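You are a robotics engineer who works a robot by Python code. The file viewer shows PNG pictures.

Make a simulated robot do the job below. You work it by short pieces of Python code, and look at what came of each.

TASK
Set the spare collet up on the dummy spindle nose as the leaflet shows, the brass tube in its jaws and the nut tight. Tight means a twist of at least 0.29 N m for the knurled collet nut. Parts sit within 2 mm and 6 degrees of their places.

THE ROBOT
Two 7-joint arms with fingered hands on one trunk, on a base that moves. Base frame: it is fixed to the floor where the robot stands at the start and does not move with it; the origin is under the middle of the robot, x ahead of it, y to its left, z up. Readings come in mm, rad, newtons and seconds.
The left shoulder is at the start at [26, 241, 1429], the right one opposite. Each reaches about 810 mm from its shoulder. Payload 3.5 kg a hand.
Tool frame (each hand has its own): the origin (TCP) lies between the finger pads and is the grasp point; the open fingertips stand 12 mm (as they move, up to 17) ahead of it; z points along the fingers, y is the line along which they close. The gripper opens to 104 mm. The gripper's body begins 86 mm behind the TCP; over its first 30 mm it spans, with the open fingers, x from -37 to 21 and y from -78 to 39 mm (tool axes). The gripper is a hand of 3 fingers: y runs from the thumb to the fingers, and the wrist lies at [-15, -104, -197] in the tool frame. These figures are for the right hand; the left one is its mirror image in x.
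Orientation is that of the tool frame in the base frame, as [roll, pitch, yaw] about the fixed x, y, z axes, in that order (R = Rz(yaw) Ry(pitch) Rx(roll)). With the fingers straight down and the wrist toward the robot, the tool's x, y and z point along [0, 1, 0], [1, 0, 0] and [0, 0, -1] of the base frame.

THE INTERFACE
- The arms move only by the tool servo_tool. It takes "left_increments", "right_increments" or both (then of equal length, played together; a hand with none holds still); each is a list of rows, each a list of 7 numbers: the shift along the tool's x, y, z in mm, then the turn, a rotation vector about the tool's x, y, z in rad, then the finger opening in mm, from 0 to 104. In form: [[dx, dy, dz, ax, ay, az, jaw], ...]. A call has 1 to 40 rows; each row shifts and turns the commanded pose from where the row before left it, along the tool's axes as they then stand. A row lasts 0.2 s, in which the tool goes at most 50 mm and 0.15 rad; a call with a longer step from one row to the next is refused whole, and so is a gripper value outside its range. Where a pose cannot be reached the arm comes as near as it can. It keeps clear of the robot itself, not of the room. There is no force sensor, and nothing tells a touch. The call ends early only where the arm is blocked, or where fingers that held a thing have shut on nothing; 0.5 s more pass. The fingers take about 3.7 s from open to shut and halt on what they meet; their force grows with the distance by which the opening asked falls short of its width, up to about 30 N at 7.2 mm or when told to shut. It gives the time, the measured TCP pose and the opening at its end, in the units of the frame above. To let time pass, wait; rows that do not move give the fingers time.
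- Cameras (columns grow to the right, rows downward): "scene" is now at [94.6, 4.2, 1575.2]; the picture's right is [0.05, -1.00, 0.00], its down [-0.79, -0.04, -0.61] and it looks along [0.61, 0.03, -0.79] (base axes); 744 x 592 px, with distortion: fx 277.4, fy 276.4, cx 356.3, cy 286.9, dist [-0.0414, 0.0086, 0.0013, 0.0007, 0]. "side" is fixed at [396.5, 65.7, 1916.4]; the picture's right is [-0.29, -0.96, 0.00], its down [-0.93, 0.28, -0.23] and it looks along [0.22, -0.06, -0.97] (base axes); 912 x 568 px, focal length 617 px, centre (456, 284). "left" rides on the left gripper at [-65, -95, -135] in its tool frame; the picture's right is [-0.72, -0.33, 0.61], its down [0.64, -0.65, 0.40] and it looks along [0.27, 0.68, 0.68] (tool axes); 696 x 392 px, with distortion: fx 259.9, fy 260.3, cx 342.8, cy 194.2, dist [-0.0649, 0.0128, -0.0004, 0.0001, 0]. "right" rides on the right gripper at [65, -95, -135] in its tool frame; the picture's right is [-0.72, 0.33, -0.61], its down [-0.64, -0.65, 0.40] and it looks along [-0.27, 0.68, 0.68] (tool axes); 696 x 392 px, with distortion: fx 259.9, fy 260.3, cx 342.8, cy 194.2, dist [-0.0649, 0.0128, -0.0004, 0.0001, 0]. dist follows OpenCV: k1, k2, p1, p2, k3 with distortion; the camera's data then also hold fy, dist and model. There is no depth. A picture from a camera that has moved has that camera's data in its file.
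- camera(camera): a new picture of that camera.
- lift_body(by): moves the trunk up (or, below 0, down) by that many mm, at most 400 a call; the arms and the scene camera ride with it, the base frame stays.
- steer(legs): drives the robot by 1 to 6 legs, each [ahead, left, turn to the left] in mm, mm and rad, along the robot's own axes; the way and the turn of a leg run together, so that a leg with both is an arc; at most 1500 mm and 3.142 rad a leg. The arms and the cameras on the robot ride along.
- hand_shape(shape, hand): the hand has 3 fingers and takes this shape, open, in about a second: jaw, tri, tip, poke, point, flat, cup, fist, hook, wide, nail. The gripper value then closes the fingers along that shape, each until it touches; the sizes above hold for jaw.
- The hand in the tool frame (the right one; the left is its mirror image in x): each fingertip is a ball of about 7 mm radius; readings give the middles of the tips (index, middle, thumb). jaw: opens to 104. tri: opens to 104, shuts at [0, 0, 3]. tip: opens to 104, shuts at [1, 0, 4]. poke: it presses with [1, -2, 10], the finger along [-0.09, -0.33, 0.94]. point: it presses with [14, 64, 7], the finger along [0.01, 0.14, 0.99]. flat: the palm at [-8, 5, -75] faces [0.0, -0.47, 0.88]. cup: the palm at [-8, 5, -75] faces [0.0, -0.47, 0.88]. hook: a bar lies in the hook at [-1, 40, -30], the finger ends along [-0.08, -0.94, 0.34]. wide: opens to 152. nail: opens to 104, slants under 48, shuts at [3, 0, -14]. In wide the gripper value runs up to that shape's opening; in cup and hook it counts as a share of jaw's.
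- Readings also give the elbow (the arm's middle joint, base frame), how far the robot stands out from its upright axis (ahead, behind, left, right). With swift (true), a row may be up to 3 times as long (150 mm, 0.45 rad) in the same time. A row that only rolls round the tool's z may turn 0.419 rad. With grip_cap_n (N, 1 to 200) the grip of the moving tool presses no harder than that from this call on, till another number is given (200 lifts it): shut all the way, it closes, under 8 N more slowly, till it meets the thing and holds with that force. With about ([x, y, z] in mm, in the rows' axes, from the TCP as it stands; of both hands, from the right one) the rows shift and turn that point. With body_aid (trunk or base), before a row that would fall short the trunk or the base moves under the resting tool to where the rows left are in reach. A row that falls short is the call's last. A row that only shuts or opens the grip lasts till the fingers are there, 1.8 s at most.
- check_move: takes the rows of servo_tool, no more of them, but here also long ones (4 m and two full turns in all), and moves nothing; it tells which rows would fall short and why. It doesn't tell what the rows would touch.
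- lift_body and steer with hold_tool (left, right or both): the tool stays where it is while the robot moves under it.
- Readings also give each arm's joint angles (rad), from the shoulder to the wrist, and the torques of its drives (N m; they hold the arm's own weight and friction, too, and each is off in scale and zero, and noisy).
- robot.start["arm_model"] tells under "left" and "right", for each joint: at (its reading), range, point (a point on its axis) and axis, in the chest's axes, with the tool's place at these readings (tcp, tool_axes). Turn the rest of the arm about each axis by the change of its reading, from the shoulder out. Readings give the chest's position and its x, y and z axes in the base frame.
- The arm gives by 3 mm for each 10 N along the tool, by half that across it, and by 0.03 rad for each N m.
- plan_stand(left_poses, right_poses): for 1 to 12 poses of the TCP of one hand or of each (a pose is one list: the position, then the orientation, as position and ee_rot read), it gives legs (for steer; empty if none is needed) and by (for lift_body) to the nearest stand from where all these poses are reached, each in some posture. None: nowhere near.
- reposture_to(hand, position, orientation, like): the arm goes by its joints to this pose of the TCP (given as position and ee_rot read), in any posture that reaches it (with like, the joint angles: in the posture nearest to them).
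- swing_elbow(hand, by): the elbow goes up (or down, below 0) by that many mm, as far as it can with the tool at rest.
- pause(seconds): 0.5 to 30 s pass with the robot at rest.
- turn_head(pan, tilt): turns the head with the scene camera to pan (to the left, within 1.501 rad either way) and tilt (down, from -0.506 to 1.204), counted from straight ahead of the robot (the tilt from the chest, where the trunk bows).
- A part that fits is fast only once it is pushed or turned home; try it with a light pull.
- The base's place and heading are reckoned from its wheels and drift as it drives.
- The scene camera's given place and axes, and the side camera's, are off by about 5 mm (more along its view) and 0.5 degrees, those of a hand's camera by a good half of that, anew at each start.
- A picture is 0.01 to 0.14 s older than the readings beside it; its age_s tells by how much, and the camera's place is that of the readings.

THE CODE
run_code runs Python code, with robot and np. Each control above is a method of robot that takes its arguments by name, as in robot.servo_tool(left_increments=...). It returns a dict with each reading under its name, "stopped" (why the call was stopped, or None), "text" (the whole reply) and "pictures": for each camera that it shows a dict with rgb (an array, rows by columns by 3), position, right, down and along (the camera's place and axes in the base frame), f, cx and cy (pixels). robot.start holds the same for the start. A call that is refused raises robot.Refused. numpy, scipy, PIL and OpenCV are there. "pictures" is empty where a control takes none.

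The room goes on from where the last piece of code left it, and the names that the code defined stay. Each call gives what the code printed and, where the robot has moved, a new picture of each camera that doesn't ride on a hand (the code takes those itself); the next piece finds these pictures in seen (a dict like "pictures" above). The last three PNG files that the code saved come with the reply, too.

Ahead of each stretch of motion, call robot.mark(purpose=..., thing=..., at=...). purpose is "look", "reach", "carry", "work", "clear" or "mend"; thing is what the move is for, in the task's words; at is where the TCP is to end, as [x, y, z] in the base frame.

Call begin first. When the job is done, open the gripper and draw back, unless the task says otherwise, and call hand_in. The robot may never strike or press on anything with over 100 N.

Request:
begin()

```text
The code runs in /workdir/runs/start0.
time_s: 0.0
left_position: [374.9, 166.0, 1169.8]
left_ee_rot: [-3.14, 0.0, 1.57]
left_finger_gap: 103.8
left_shape: jaw
left_fingertips: [[-5.8, 57.6, 3.2], [11.5, 58.7, 3.5], [0.4, -58.4, 1.7]]
left_joint angles: [0.281, 0.166, -0.347, 2.421, 0.017, -2.005, 0.391]
left_joint torques: [6.89, -0.61, 1.98, 3.22, -0.06, 0.58, -0.04]
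left_elbow: [128.7, 279.3, 1149.5]
right_position: [421.9, -163.8, 1074.4]
right_ee_rot: [-3.14, 0.001, 1.571]
right_finger_gap: 103.5
right_shape: jaw
right_fingertips: [[6.0, 58.1, 3.8], [-10.9, 58.9, 4.2], [-0.5, -59.7, 2.9]]
right_joint angles: [0.394, 0.552, -0.714, 2.108, 0.211, -1.536, 0.845]
right_joint torques: [8.71, 1.71, 3.97, 3.72, -0.36, 0.47, 0.01]
right_elbow: [145.8, -384.7, 1190.5]
trunk travel left (down, up): [-523.0, 231.0]
robot x, y, heading: [1.7, 3.3, 0.003]
stands out: [498.0, 240.0, 343.0, 456.0]
chest position: [6.2, -0.5, 1429.0]
chest axes: [[0.9999, 0.0, -0.017], [0.0, 1.0, 0.0], [0.017, 0.0, 0.9999]]
head pan, tilt: [0.054, 0.916]
at 0 s; pictures: scene, side
```

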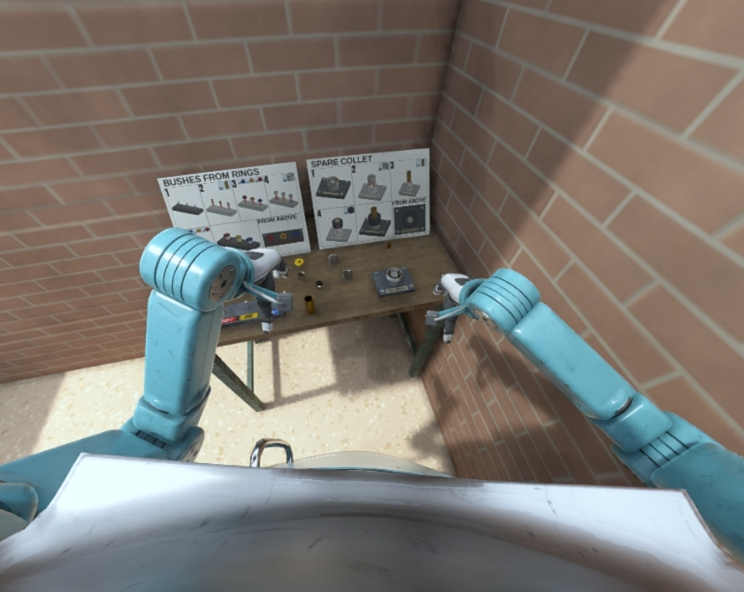

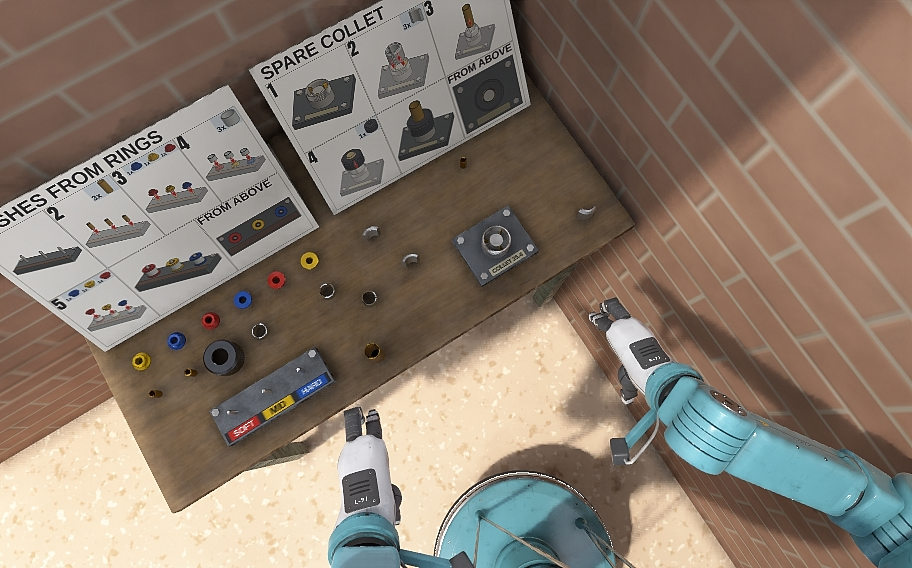

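```python
from PIL import Image
import cv2
print(robot.start.keys())
P=robot.start['pictures']
for k,v in P.items():
    print(k,{a:b for a,b in v.items() if a!='rgb'})
def crop(p,box,s,name):
    im=Image.fromarray(p['rgb'] if isinstance(p,dict) else p).crop(box)
    im=im.resize((int(im.width*s),int(im.height*s)),Image.LANCZOS); im.save(name)
crop(P['side'],(240,0,540,220),4.5,'a.png')
crop(P['scene'],(295,140,445,260),8,'b.png')
crop(P['side'],(330,140,630,380),4.5,'c.png')
print(robot.start['arm_model'])
```

```text
dict_keys(['stopped', 'text', 'time_s', 'left_position', 'left_ee_rot', 'left_finger_gap', 'left_shape', 'left_fingertips', 'left_joint angles', 'left_joint torques', 'left_elbow', 'right_position', 'right_ee_rot', 'right_finger_gap', 'right_shape', 'right_fingertips', 'right_joint angles', 'right_joint torques', 'right_elbow', 'trunk travel left (down, up)', 'robot x, y, heading', 'stands out', 'chest position', 'chest axes', 'head pan, tilt', 'pictures', 'arm_model'])
scene {'position': array([  94.6,    4.2, 1575.2]), 'right': array([ 0.0542, -0.9985,  0.    ]), 'down': array([-0.7927, -0.043 , -0.6081]), 'along': array([ 0.6072,  0.0329, -0.7938]), 'f': 277.4, 'cx': 356.3, 'cy': 286.9, 'fy': 276.4, 'dist': array([-0.0414,  0.0086,  0.0013,  0.0007,  0.    ]), 'model': 'radial', 'age_s': 0.02}
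right {'position': array([ 327.7, -100.2, 1210. ]), 'right': array([ 0.3256, -0.7201,  0.6128]), 'down': array([-0.6529, -0.6399, -0.4051]), 'along': array([ 0.6838, -0.2682, -0.6786]), 'f': 259.9, 'cx': 342.8, 'cy': 194.2, 'fy': 260.3, 'dist': array([-0.0649,  0.0128, -0.0004,  0.0001,  0.    ]), 'model': 'radial', 'age_s': 0.053}
left {'position': array([ 279. ,  100.5, 1304.8]), 'right': array([-0.3272, -0.7193, -0.6129]), 'down': array([-0.654 ,  0.6405, -0.4024]), 'along': array([ 0.682 ,  0.2691, -0.68  ]), 'f': 259.9, 'cx': 342.8, 'cy': 194.2, 'fy': 260.3, 'dist': array([-0.0649,  0.0128, -0.0004,  0.0001,  0.    ]), 'model': 'radial', 'age_s': 0.03}
side {'position': array([ 396.5,   65.7, 1916.4]), 'right': array([-0.2861, -0.9582,  0.    ]), 'down': array([-0.9333,  0.2787, -0.2266]), 'along': array([ 0.2171, -0.0648, -0.974 ]), 'f': 617.2, 'cx': 456.0, 'cy': 284.0, 'age_s': 0.025}
{'left': {'at': [0.28013, 0.16528, -0.34802, 2.42042, 0.01763, -2.00608, 0.39113], 'range': [[-1.15192, 2.96706], [-0.40143, 2.56563], [-2.56563, 2.56563], [0.03491, 2.51327], [-2.86234, 2.86234], [-2.00713, 2.00713], [-3.00197, 3.00197]], 'point': [[20.0, 173.5, 0.0], [20.0, 240.5, 0.0], [44.7, 255.4, -85.8], [128.7, 280.5, -280.0], [189.5, 245.5, -218.0], [265.5, 180.1, -57.4], [299.4, 180.1, -100.8]], 'axis': [[0.0, -1.0, 0.0], [0.961, 0.0, 0.2765], [-0.2727, -0.1645, 0.9479], [-0.285, -0.9272, -0.2429], [-0.4019, 0.3457, -0.848], [-0.3002, -0.9246, -0.2346], [-0.6149, -0.0004, 0.7886]], 'slides': [False, False, False, False, False, False, False], 'tcp': [373.2, 165.1, -252.9], 'tool_axes': [[-0.0004, 1.0, 0.0002], [0.9999, 0.0004, 0.0165], [0.0165, 0.0002, -0.9999]]}, 'right': {'at': [0.39427, 0.55205, -0.71419, 2.10888, 0.21031, -1.53519, 0.84456], 'range': [[-1.15192, 2.96706],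 [-0.40143, 2.56563], [-2.56563, 2.56563], [0.03491, 2.51327], [-2.86234, 2.86234], [-2.00713, 2.00713], [-3.00197, 3.00197]], 'point': [[20.0, -173.5, 0.0], [20.0, -240.5, 0.0], [49.6, -288.0, -71.1], [142.5, -382.7, -237.9], [211.3, -320.8, -223.8], [314.4, -179.3, -151.9], [348.3, -179.3, -195.3]], 'axis': [[0.0, -1.0, 0.0], [-0.9233, 0.0, -0.3842], [0.3271, -0.5244, -0.7861], [0.4525, -0.6434, 0.6175], [0.5448, 0.7476, 0.3798], [0.5899, -0.6636, 0.4601], [0.615, 0.0, -0.7886]], 'slides': [False, False, False, False, False, False, False], 'tcp': [422.1, -164.2, -347.4], 'tool_axes': [[-0.0006, 1.0, -0.0004], [0.9999, 0.0006, 0.0166], [0.0166, -0.0004, -0.9999]]}}
at 0 s; pictures: a.png, b.png, c.png
```

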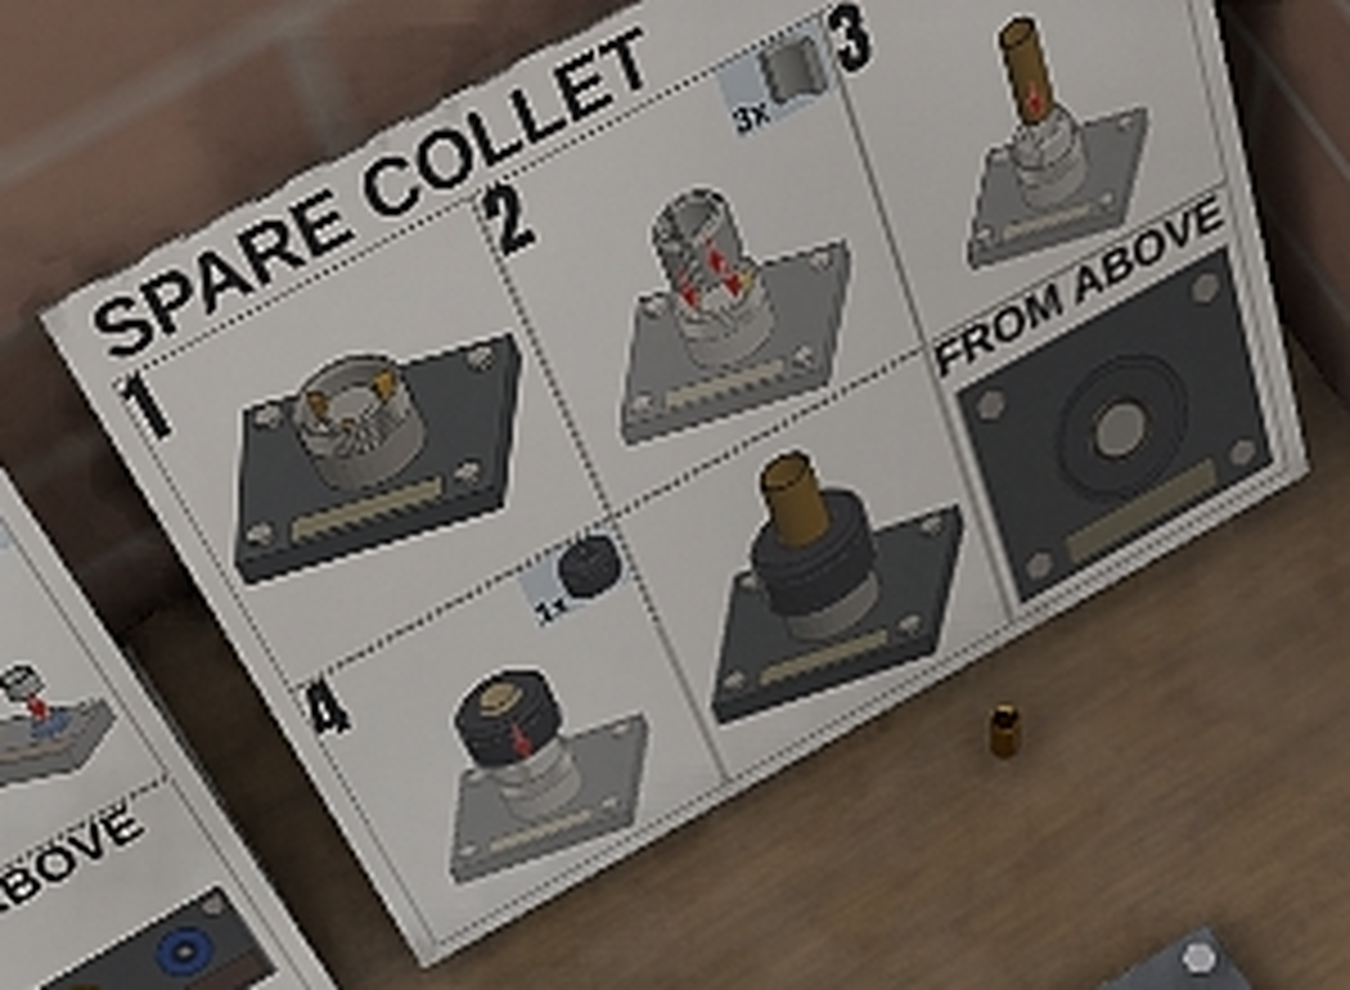

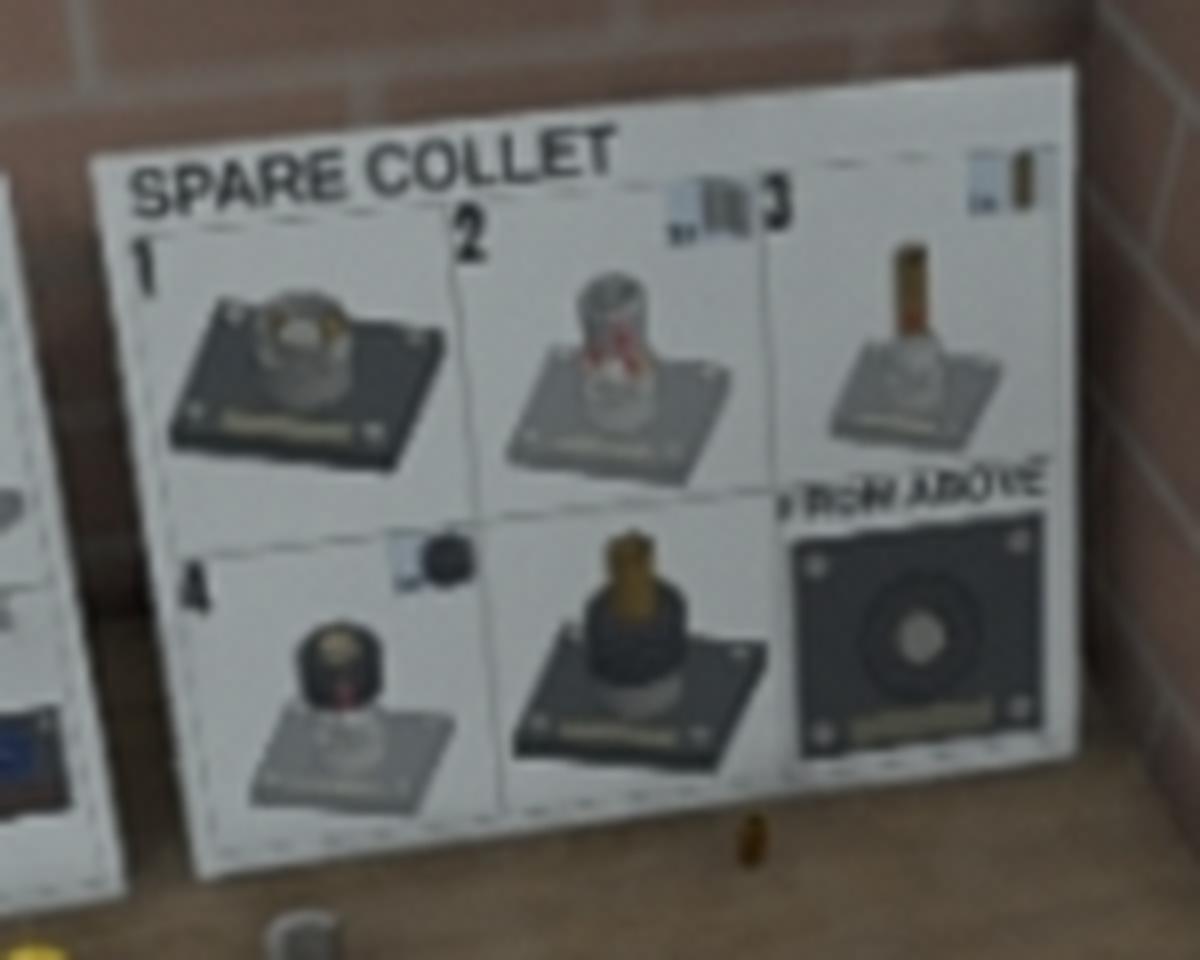

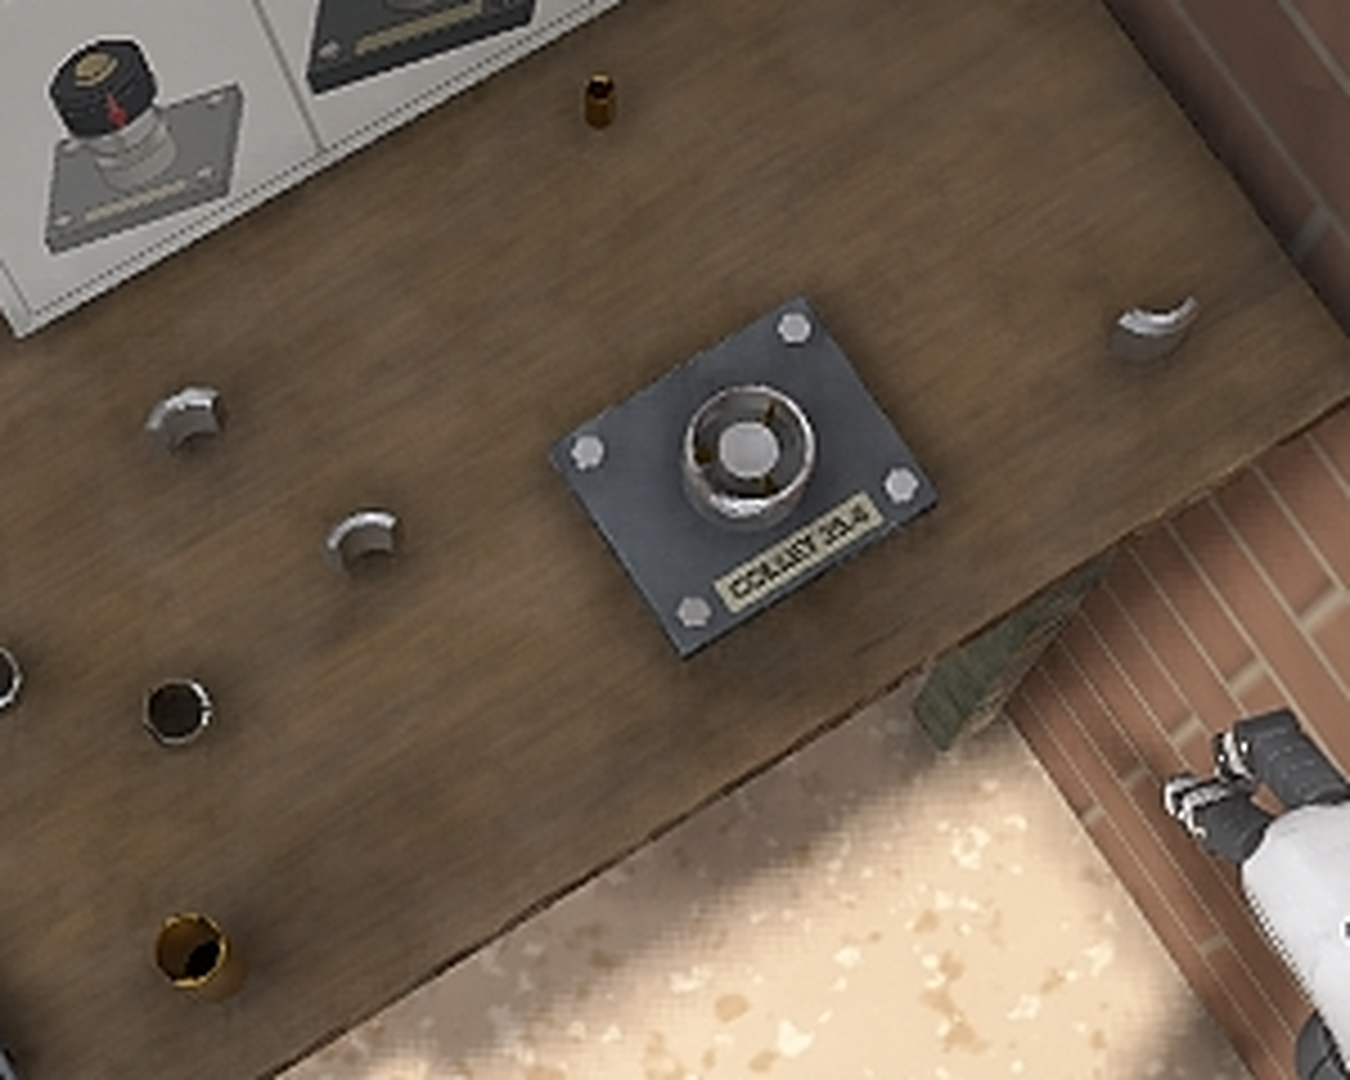

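```python
crop(P['left'],(0,0,696,392),2,'a.png')
crop(P['right'],(0,0,696,392),2,'b.png')
crop(P['side'],(110,230,410,470),4.5,'c.png')
```

```text
at 0 s; pictures: a.png, b.png, c.png
```

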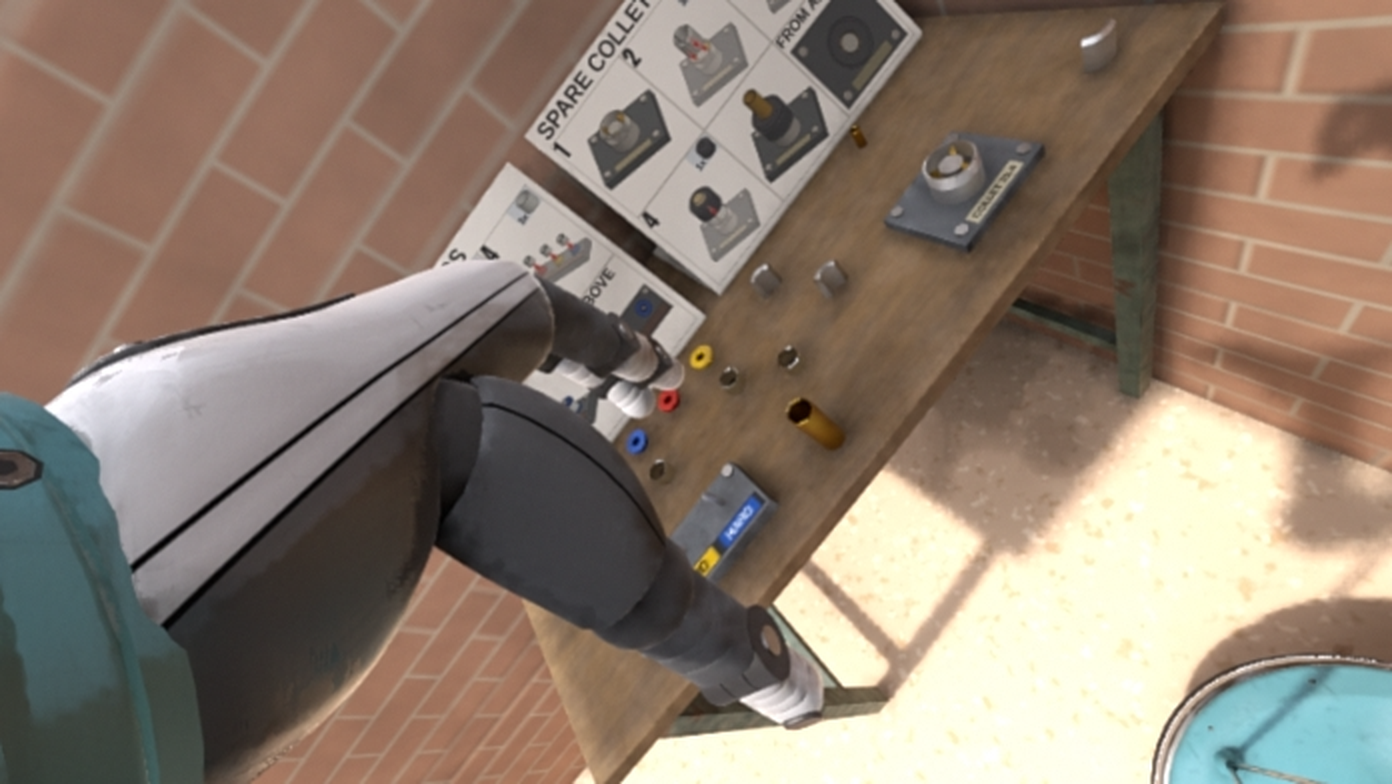

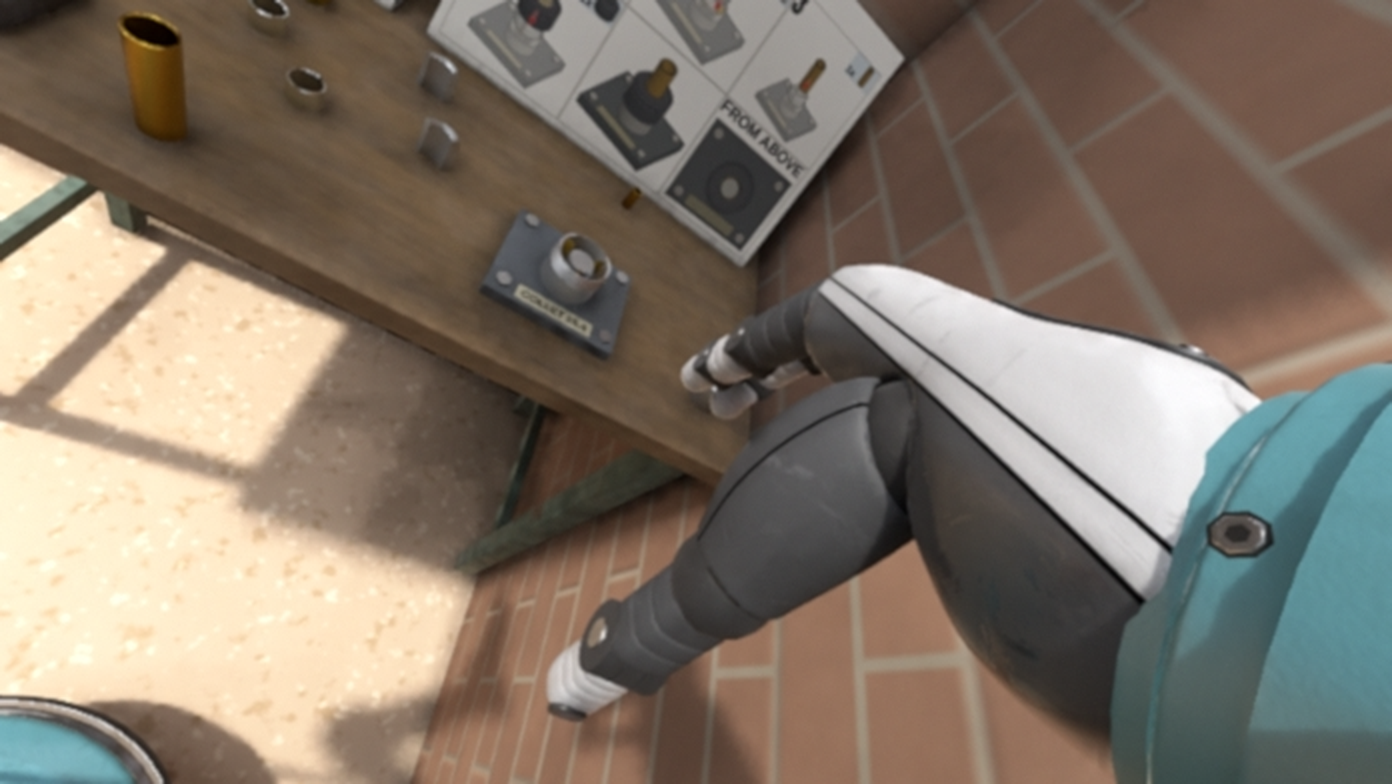

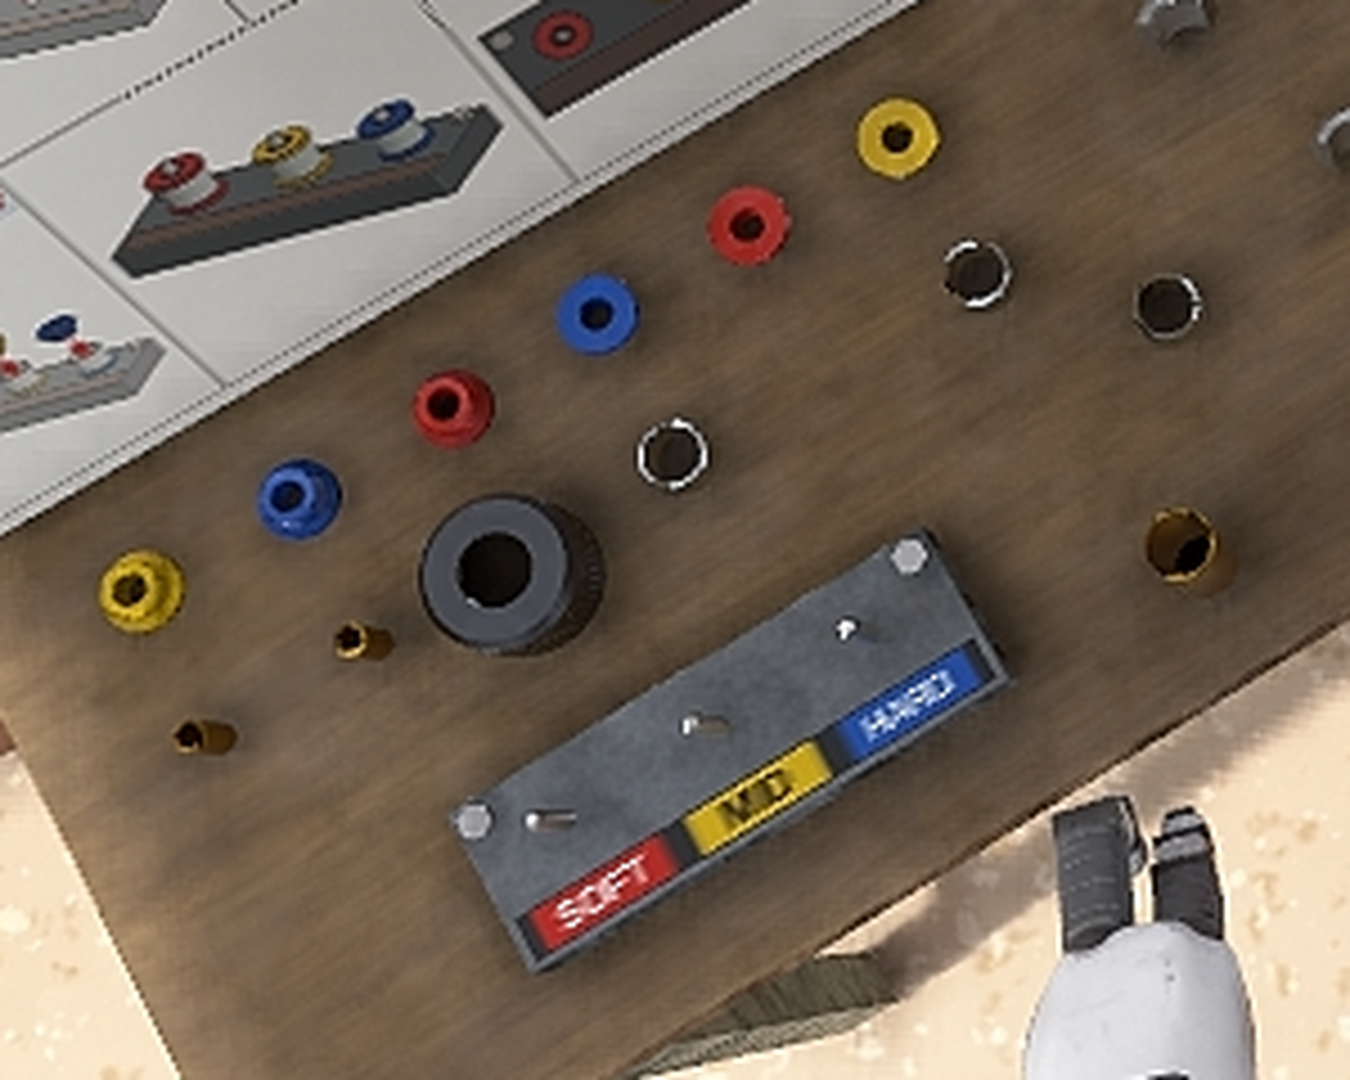

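```python
from PIL import ImageDraw
from scipy.spatial.transform import Rotation as Rot
from scipy.optimize import least_squares
np.set_printoptions(precision=3,suppress=True,linewidth=160)
def camR(p):
    R=np.array([p['right'],p['down'],p['along']],float)
    U,_,V=np.linalg.svd(R); return U@V
def K(p): return np.array([[p['f'],0,p['cx']],[0,p.get('fy',p['f']),p['cy']],[0,0,1]],float)
def D(p): return np.array(p.get('dist',np.zeros(5)),float)
def proj(p,X):
    X=np.atleast_2d(np.array(X,float)); Xc=(X-p['position'])@camR(p).T
    x=Xc[:,0]/Xc[:,2]; y=Xc[:,1]/Xc[:,2]; k1,k2,p1,p2,k3=D(p); r2=x*x+y*y
    rad=1+k1*r2+k2*r2*r2+k3*r2**3
    xd=x*rad+2*p1*x*y+p2*(r2+2*x*x); yd=y*rad+p1*(r2+2*y*y)+2*p2*x*y
    return np.c_[p['f']*xd+p['cx'],p.get('fy',p['f'])*yd+p['cy']]
def ray(p,uv):
    n=cv2.undistortPointsIter(np.array(uv,float).reshape(-1,1,2),K(p),D(p),None,None,(3,100,1e-10)).reshape(-1,2)
    d=np.c_[n,np.ones(len(n))]@camR(p); d/=np.linalg.norm(d,axis=1)[:,None]
    return d
def onz(p,uv,z):
    d=ray(p,uv); t=(z-p['position'][2])/d[:,2]
    return (p['position']+d*t[:,None]).squeeze()
def tri(obs):
    A=np.zeros((3,3));b=np.zeros(3)
    for p,uv in obs:
        d=ray(p,uv)[0];M=np.eye(3)-np.outer(d,d);A+=M;b+=M@p['position']
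    X=np.linalg.solve(A,b)
    return X,[proj(p,X)[0]-uv for p,uv in obs]
def zoom(p,box,s,name=None,lines=None,pts=None,gain=1.0,tick=10):
    rgb=p['rgb']
    if gain!=1: rgb=(255*(rgb/255.)**(1/gain)).astype(np.uint8)
    box=tuple(int(b) for b in box)
    im=Image.fromarray(rgb).crop(box); im=im.resize((int(im.width*s),int(im.height*s)),Image.BICUBIC)
    d=ImageDraw.Draw(im)
    T=lambda u:((u[0]-box[0]+.5)*s-.5,(u[1]-box[1]+.5)*s-.5)
    for u in range((box[0]//tick+1)*tick,box[2],tick):
        x=T((u,0))[0]; d.line([(x,0),(x,8)],fill=(0,255,255)); d.text((x+2,8),str(u),fill=(0,255,255))
    for v in range((box[1]//tick+1)*tick,box[3],tick):
        y=T((0,v))[1]; d.line([(0,y),(8,y)],fill=(0,255,255)); d.text((10,y-4),str(v),fill=(0,255,255))
    for L in (lines or []):
        col=(0,255,0)
        if isinstance(L,tuple): L,col=L
        d.line([T(u) for u in proj(p,L)],fill=col)
    for X in (pts if pts is not None else []):
        x,y=T(proj(p,X)[0]); d.line([(x-4,y),(x+4,y)],fill=(255,0,0)); d.line([(x,y-4),(x,y+4)],fill=(255,0,0))
    if name: im.save(name)
    return im
def sheet(ims,name,cols=2):
    w=max(i.width for i in ims);h=max(i.height for i in ims);rows=(len(ims)+cols-1)//cols
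    S=Image.new('RGB',(w*cols,h*rows))
    for k,i in enumerate(ims): S.paste(i,((k%cols)*w,(k//cols)*h))
    S.save(name)
zoom(P['side'],(445,195,545,295),10,'a.png',gain=1.3)
zoom(P['left'],(435,50,535,135),11,'b.png',gain=1.1)
zoom(P['right'],(230,95,330,185),11,'c.png',gain=1.3)
```

```text
at 0 s; pictures: a.png, b.png, c.png
```

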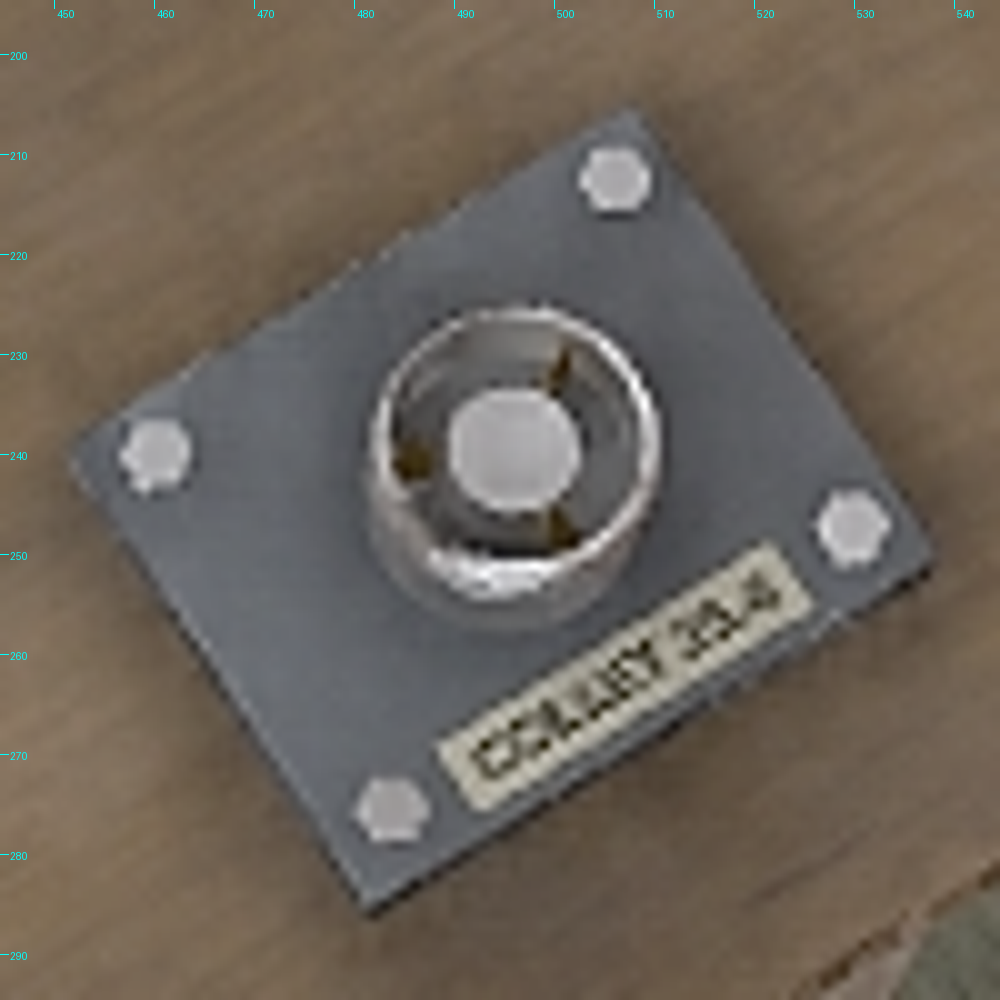

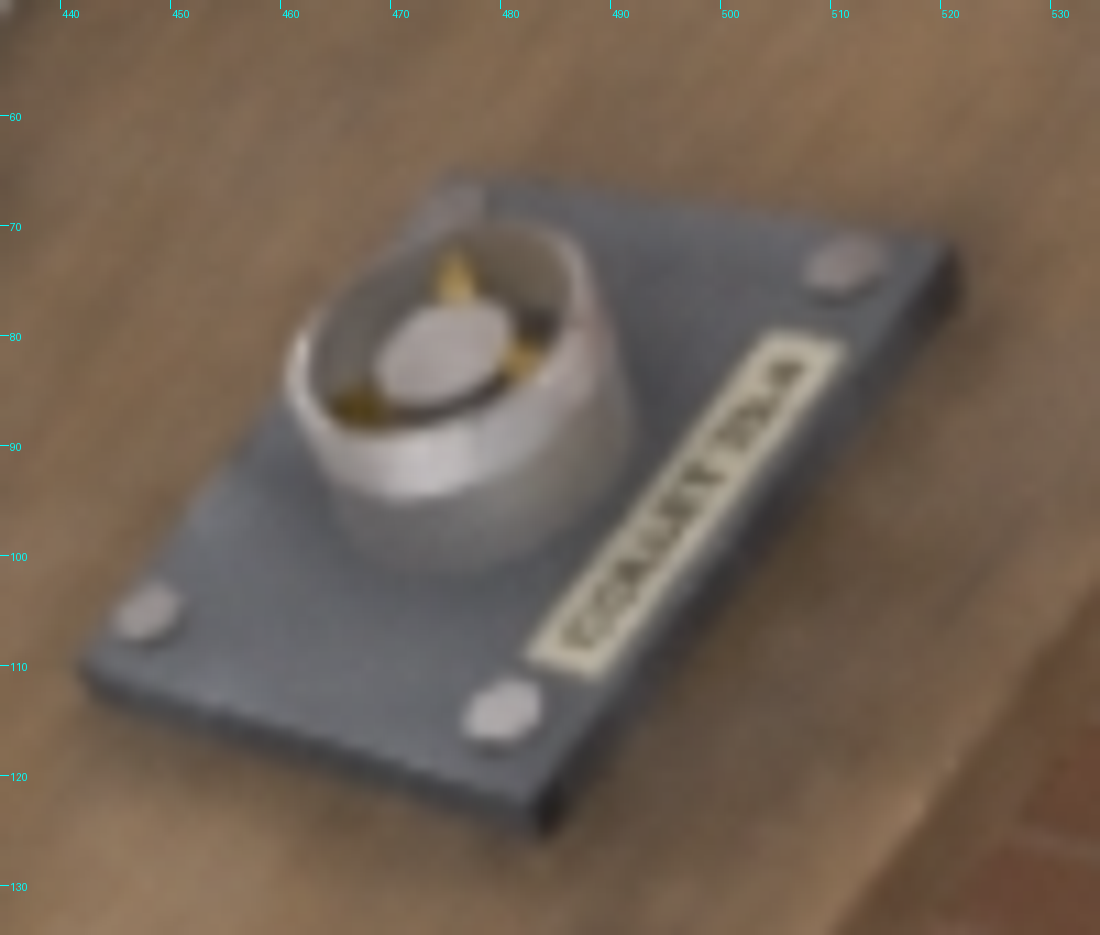

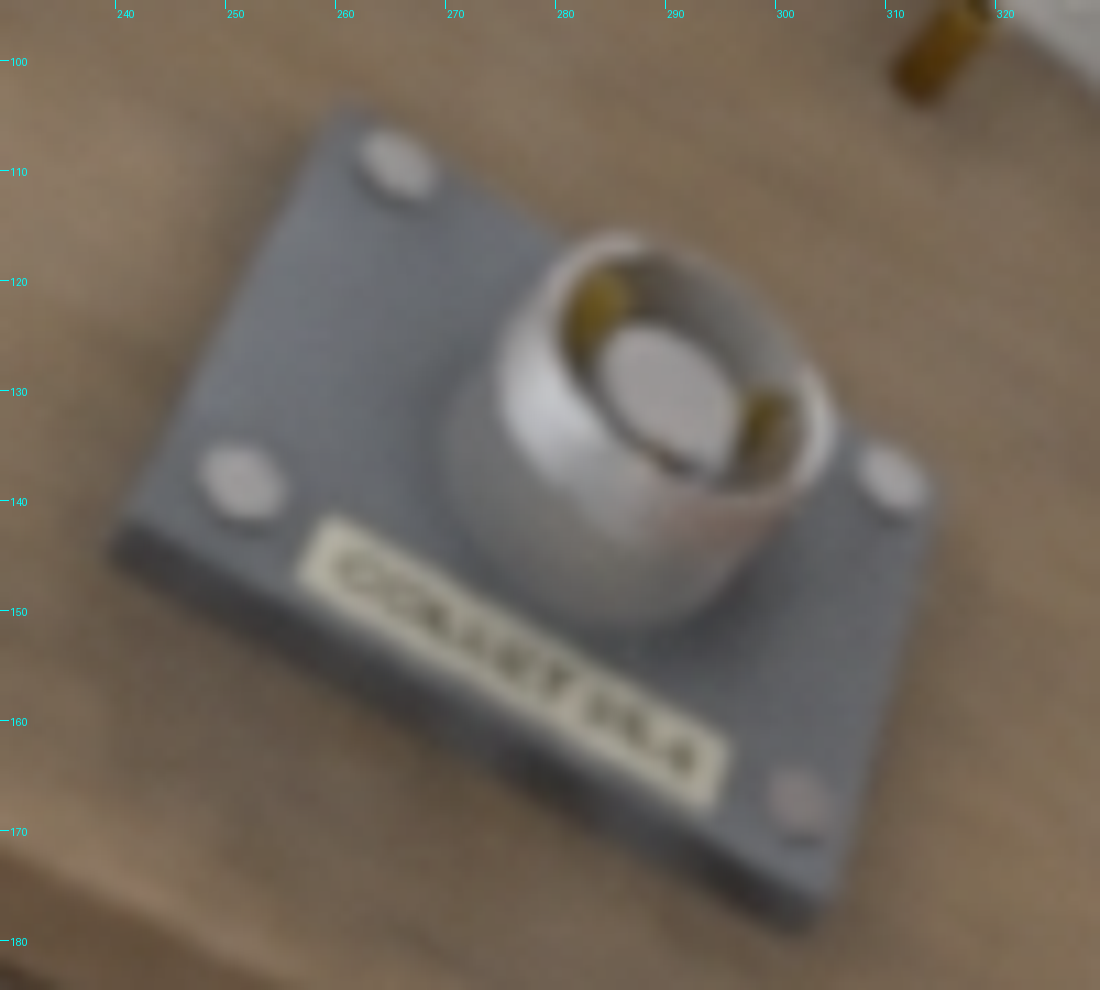

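```python
def uvz(box,s,x,y): return np.array([(x+.5)/s-.5+box[0],(y+.5)/s-.5+box[1]])
bs,bl,br=(445,195),(435,50),(230,95)
F={}
F['bFL']={'side':uvz(bs,10,156,453),'left':uvz(bl,11,148,612),'right':uvz(br,11,398,164)}
F['bFR']={'side':uvz(bs,10,615,179),'right':uvz(br,11,892,479)}
F['bNL']={'side':uvz(bs,10,393,809),'left':uvz(bl,11,503,711),'right':uvz(br,11,241,482)}
F['bNR']={'side':uvz(bs,10,853,526),'left':uvz(bl,11,845,265),'right':uvz(br,11,797,800)}
F['post']={'side':uvz(bs,10,514,450),'left':uvz(bl,11,445,351),'right':uvz(br,11,670,396)}
for k,v in F.items():
    print(k,*tri([(P[c],uv) for c,uv in v.items()]))
sheet([zoom(P['side'],(356,218,386,248),16,gain=1.3,tick=5),zoom(P['side'],(396,245,426,275),16,gain=1.3,tick=5),zoom(P['side'],(571,198,601,228),16,gain=1.3,tick=5),
zoom(P['left'],(367,125,397,155),16,tick=5),zoom(P['left'],(400,124,430,154),16,tick=5),zoom(P['left'],(534,8,564,38),16,tick=5),
zoom(P['right'],(205,24,235,54),16,gain=1.3,tick=5),zoom(P['right'],(205,57,235,87),16,gain=1.3,tick=5),zoom(P['right'],(350,183,380,213),16,gain=1.3,tick=5)],'a.png',3)
zoom(P['scene'],(285,235,445,325),9,'b.png',gain=1.3)
sheet([zoom(P['side'],(395,0,435,40),16,gain=1.3),zoom(P['side'],(375,35,425,90),12,gain=1.3),zoom(P['side'],(298,72,342,116),14,gain=1.3),zoom(P['scene'],(375,155,405,177),20,gain=1.3)],'c.png')
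```

```text
bFL [699.921 -31.767 874.685] [array([-0.405,  1.951]), array([-1.396,  1.066]), array([3.098, 0.944])]
bFR [ 729.479 -124.031  869.588] [array([-1.674,  0.868]), array([1.521, 0.805])]
bNL [625.849 -52.602 874.096] [array([-0.374,  2.307]), array([-1.873,  0.988]), array([3.538, 1.05 ])]
bNR [ 652.335 -146.155  873.337] [array([-0.019,  1.891]), array([-2.433,  1.566]), array([2.968, 0.996])]
post [675.918 -89.259 898.708] [array([-0.108,  1.807]), array([-1.823,  1.437]), array([3.015, 0.886])]
at 0 s; pictures: a.png, b.png, c.png
```

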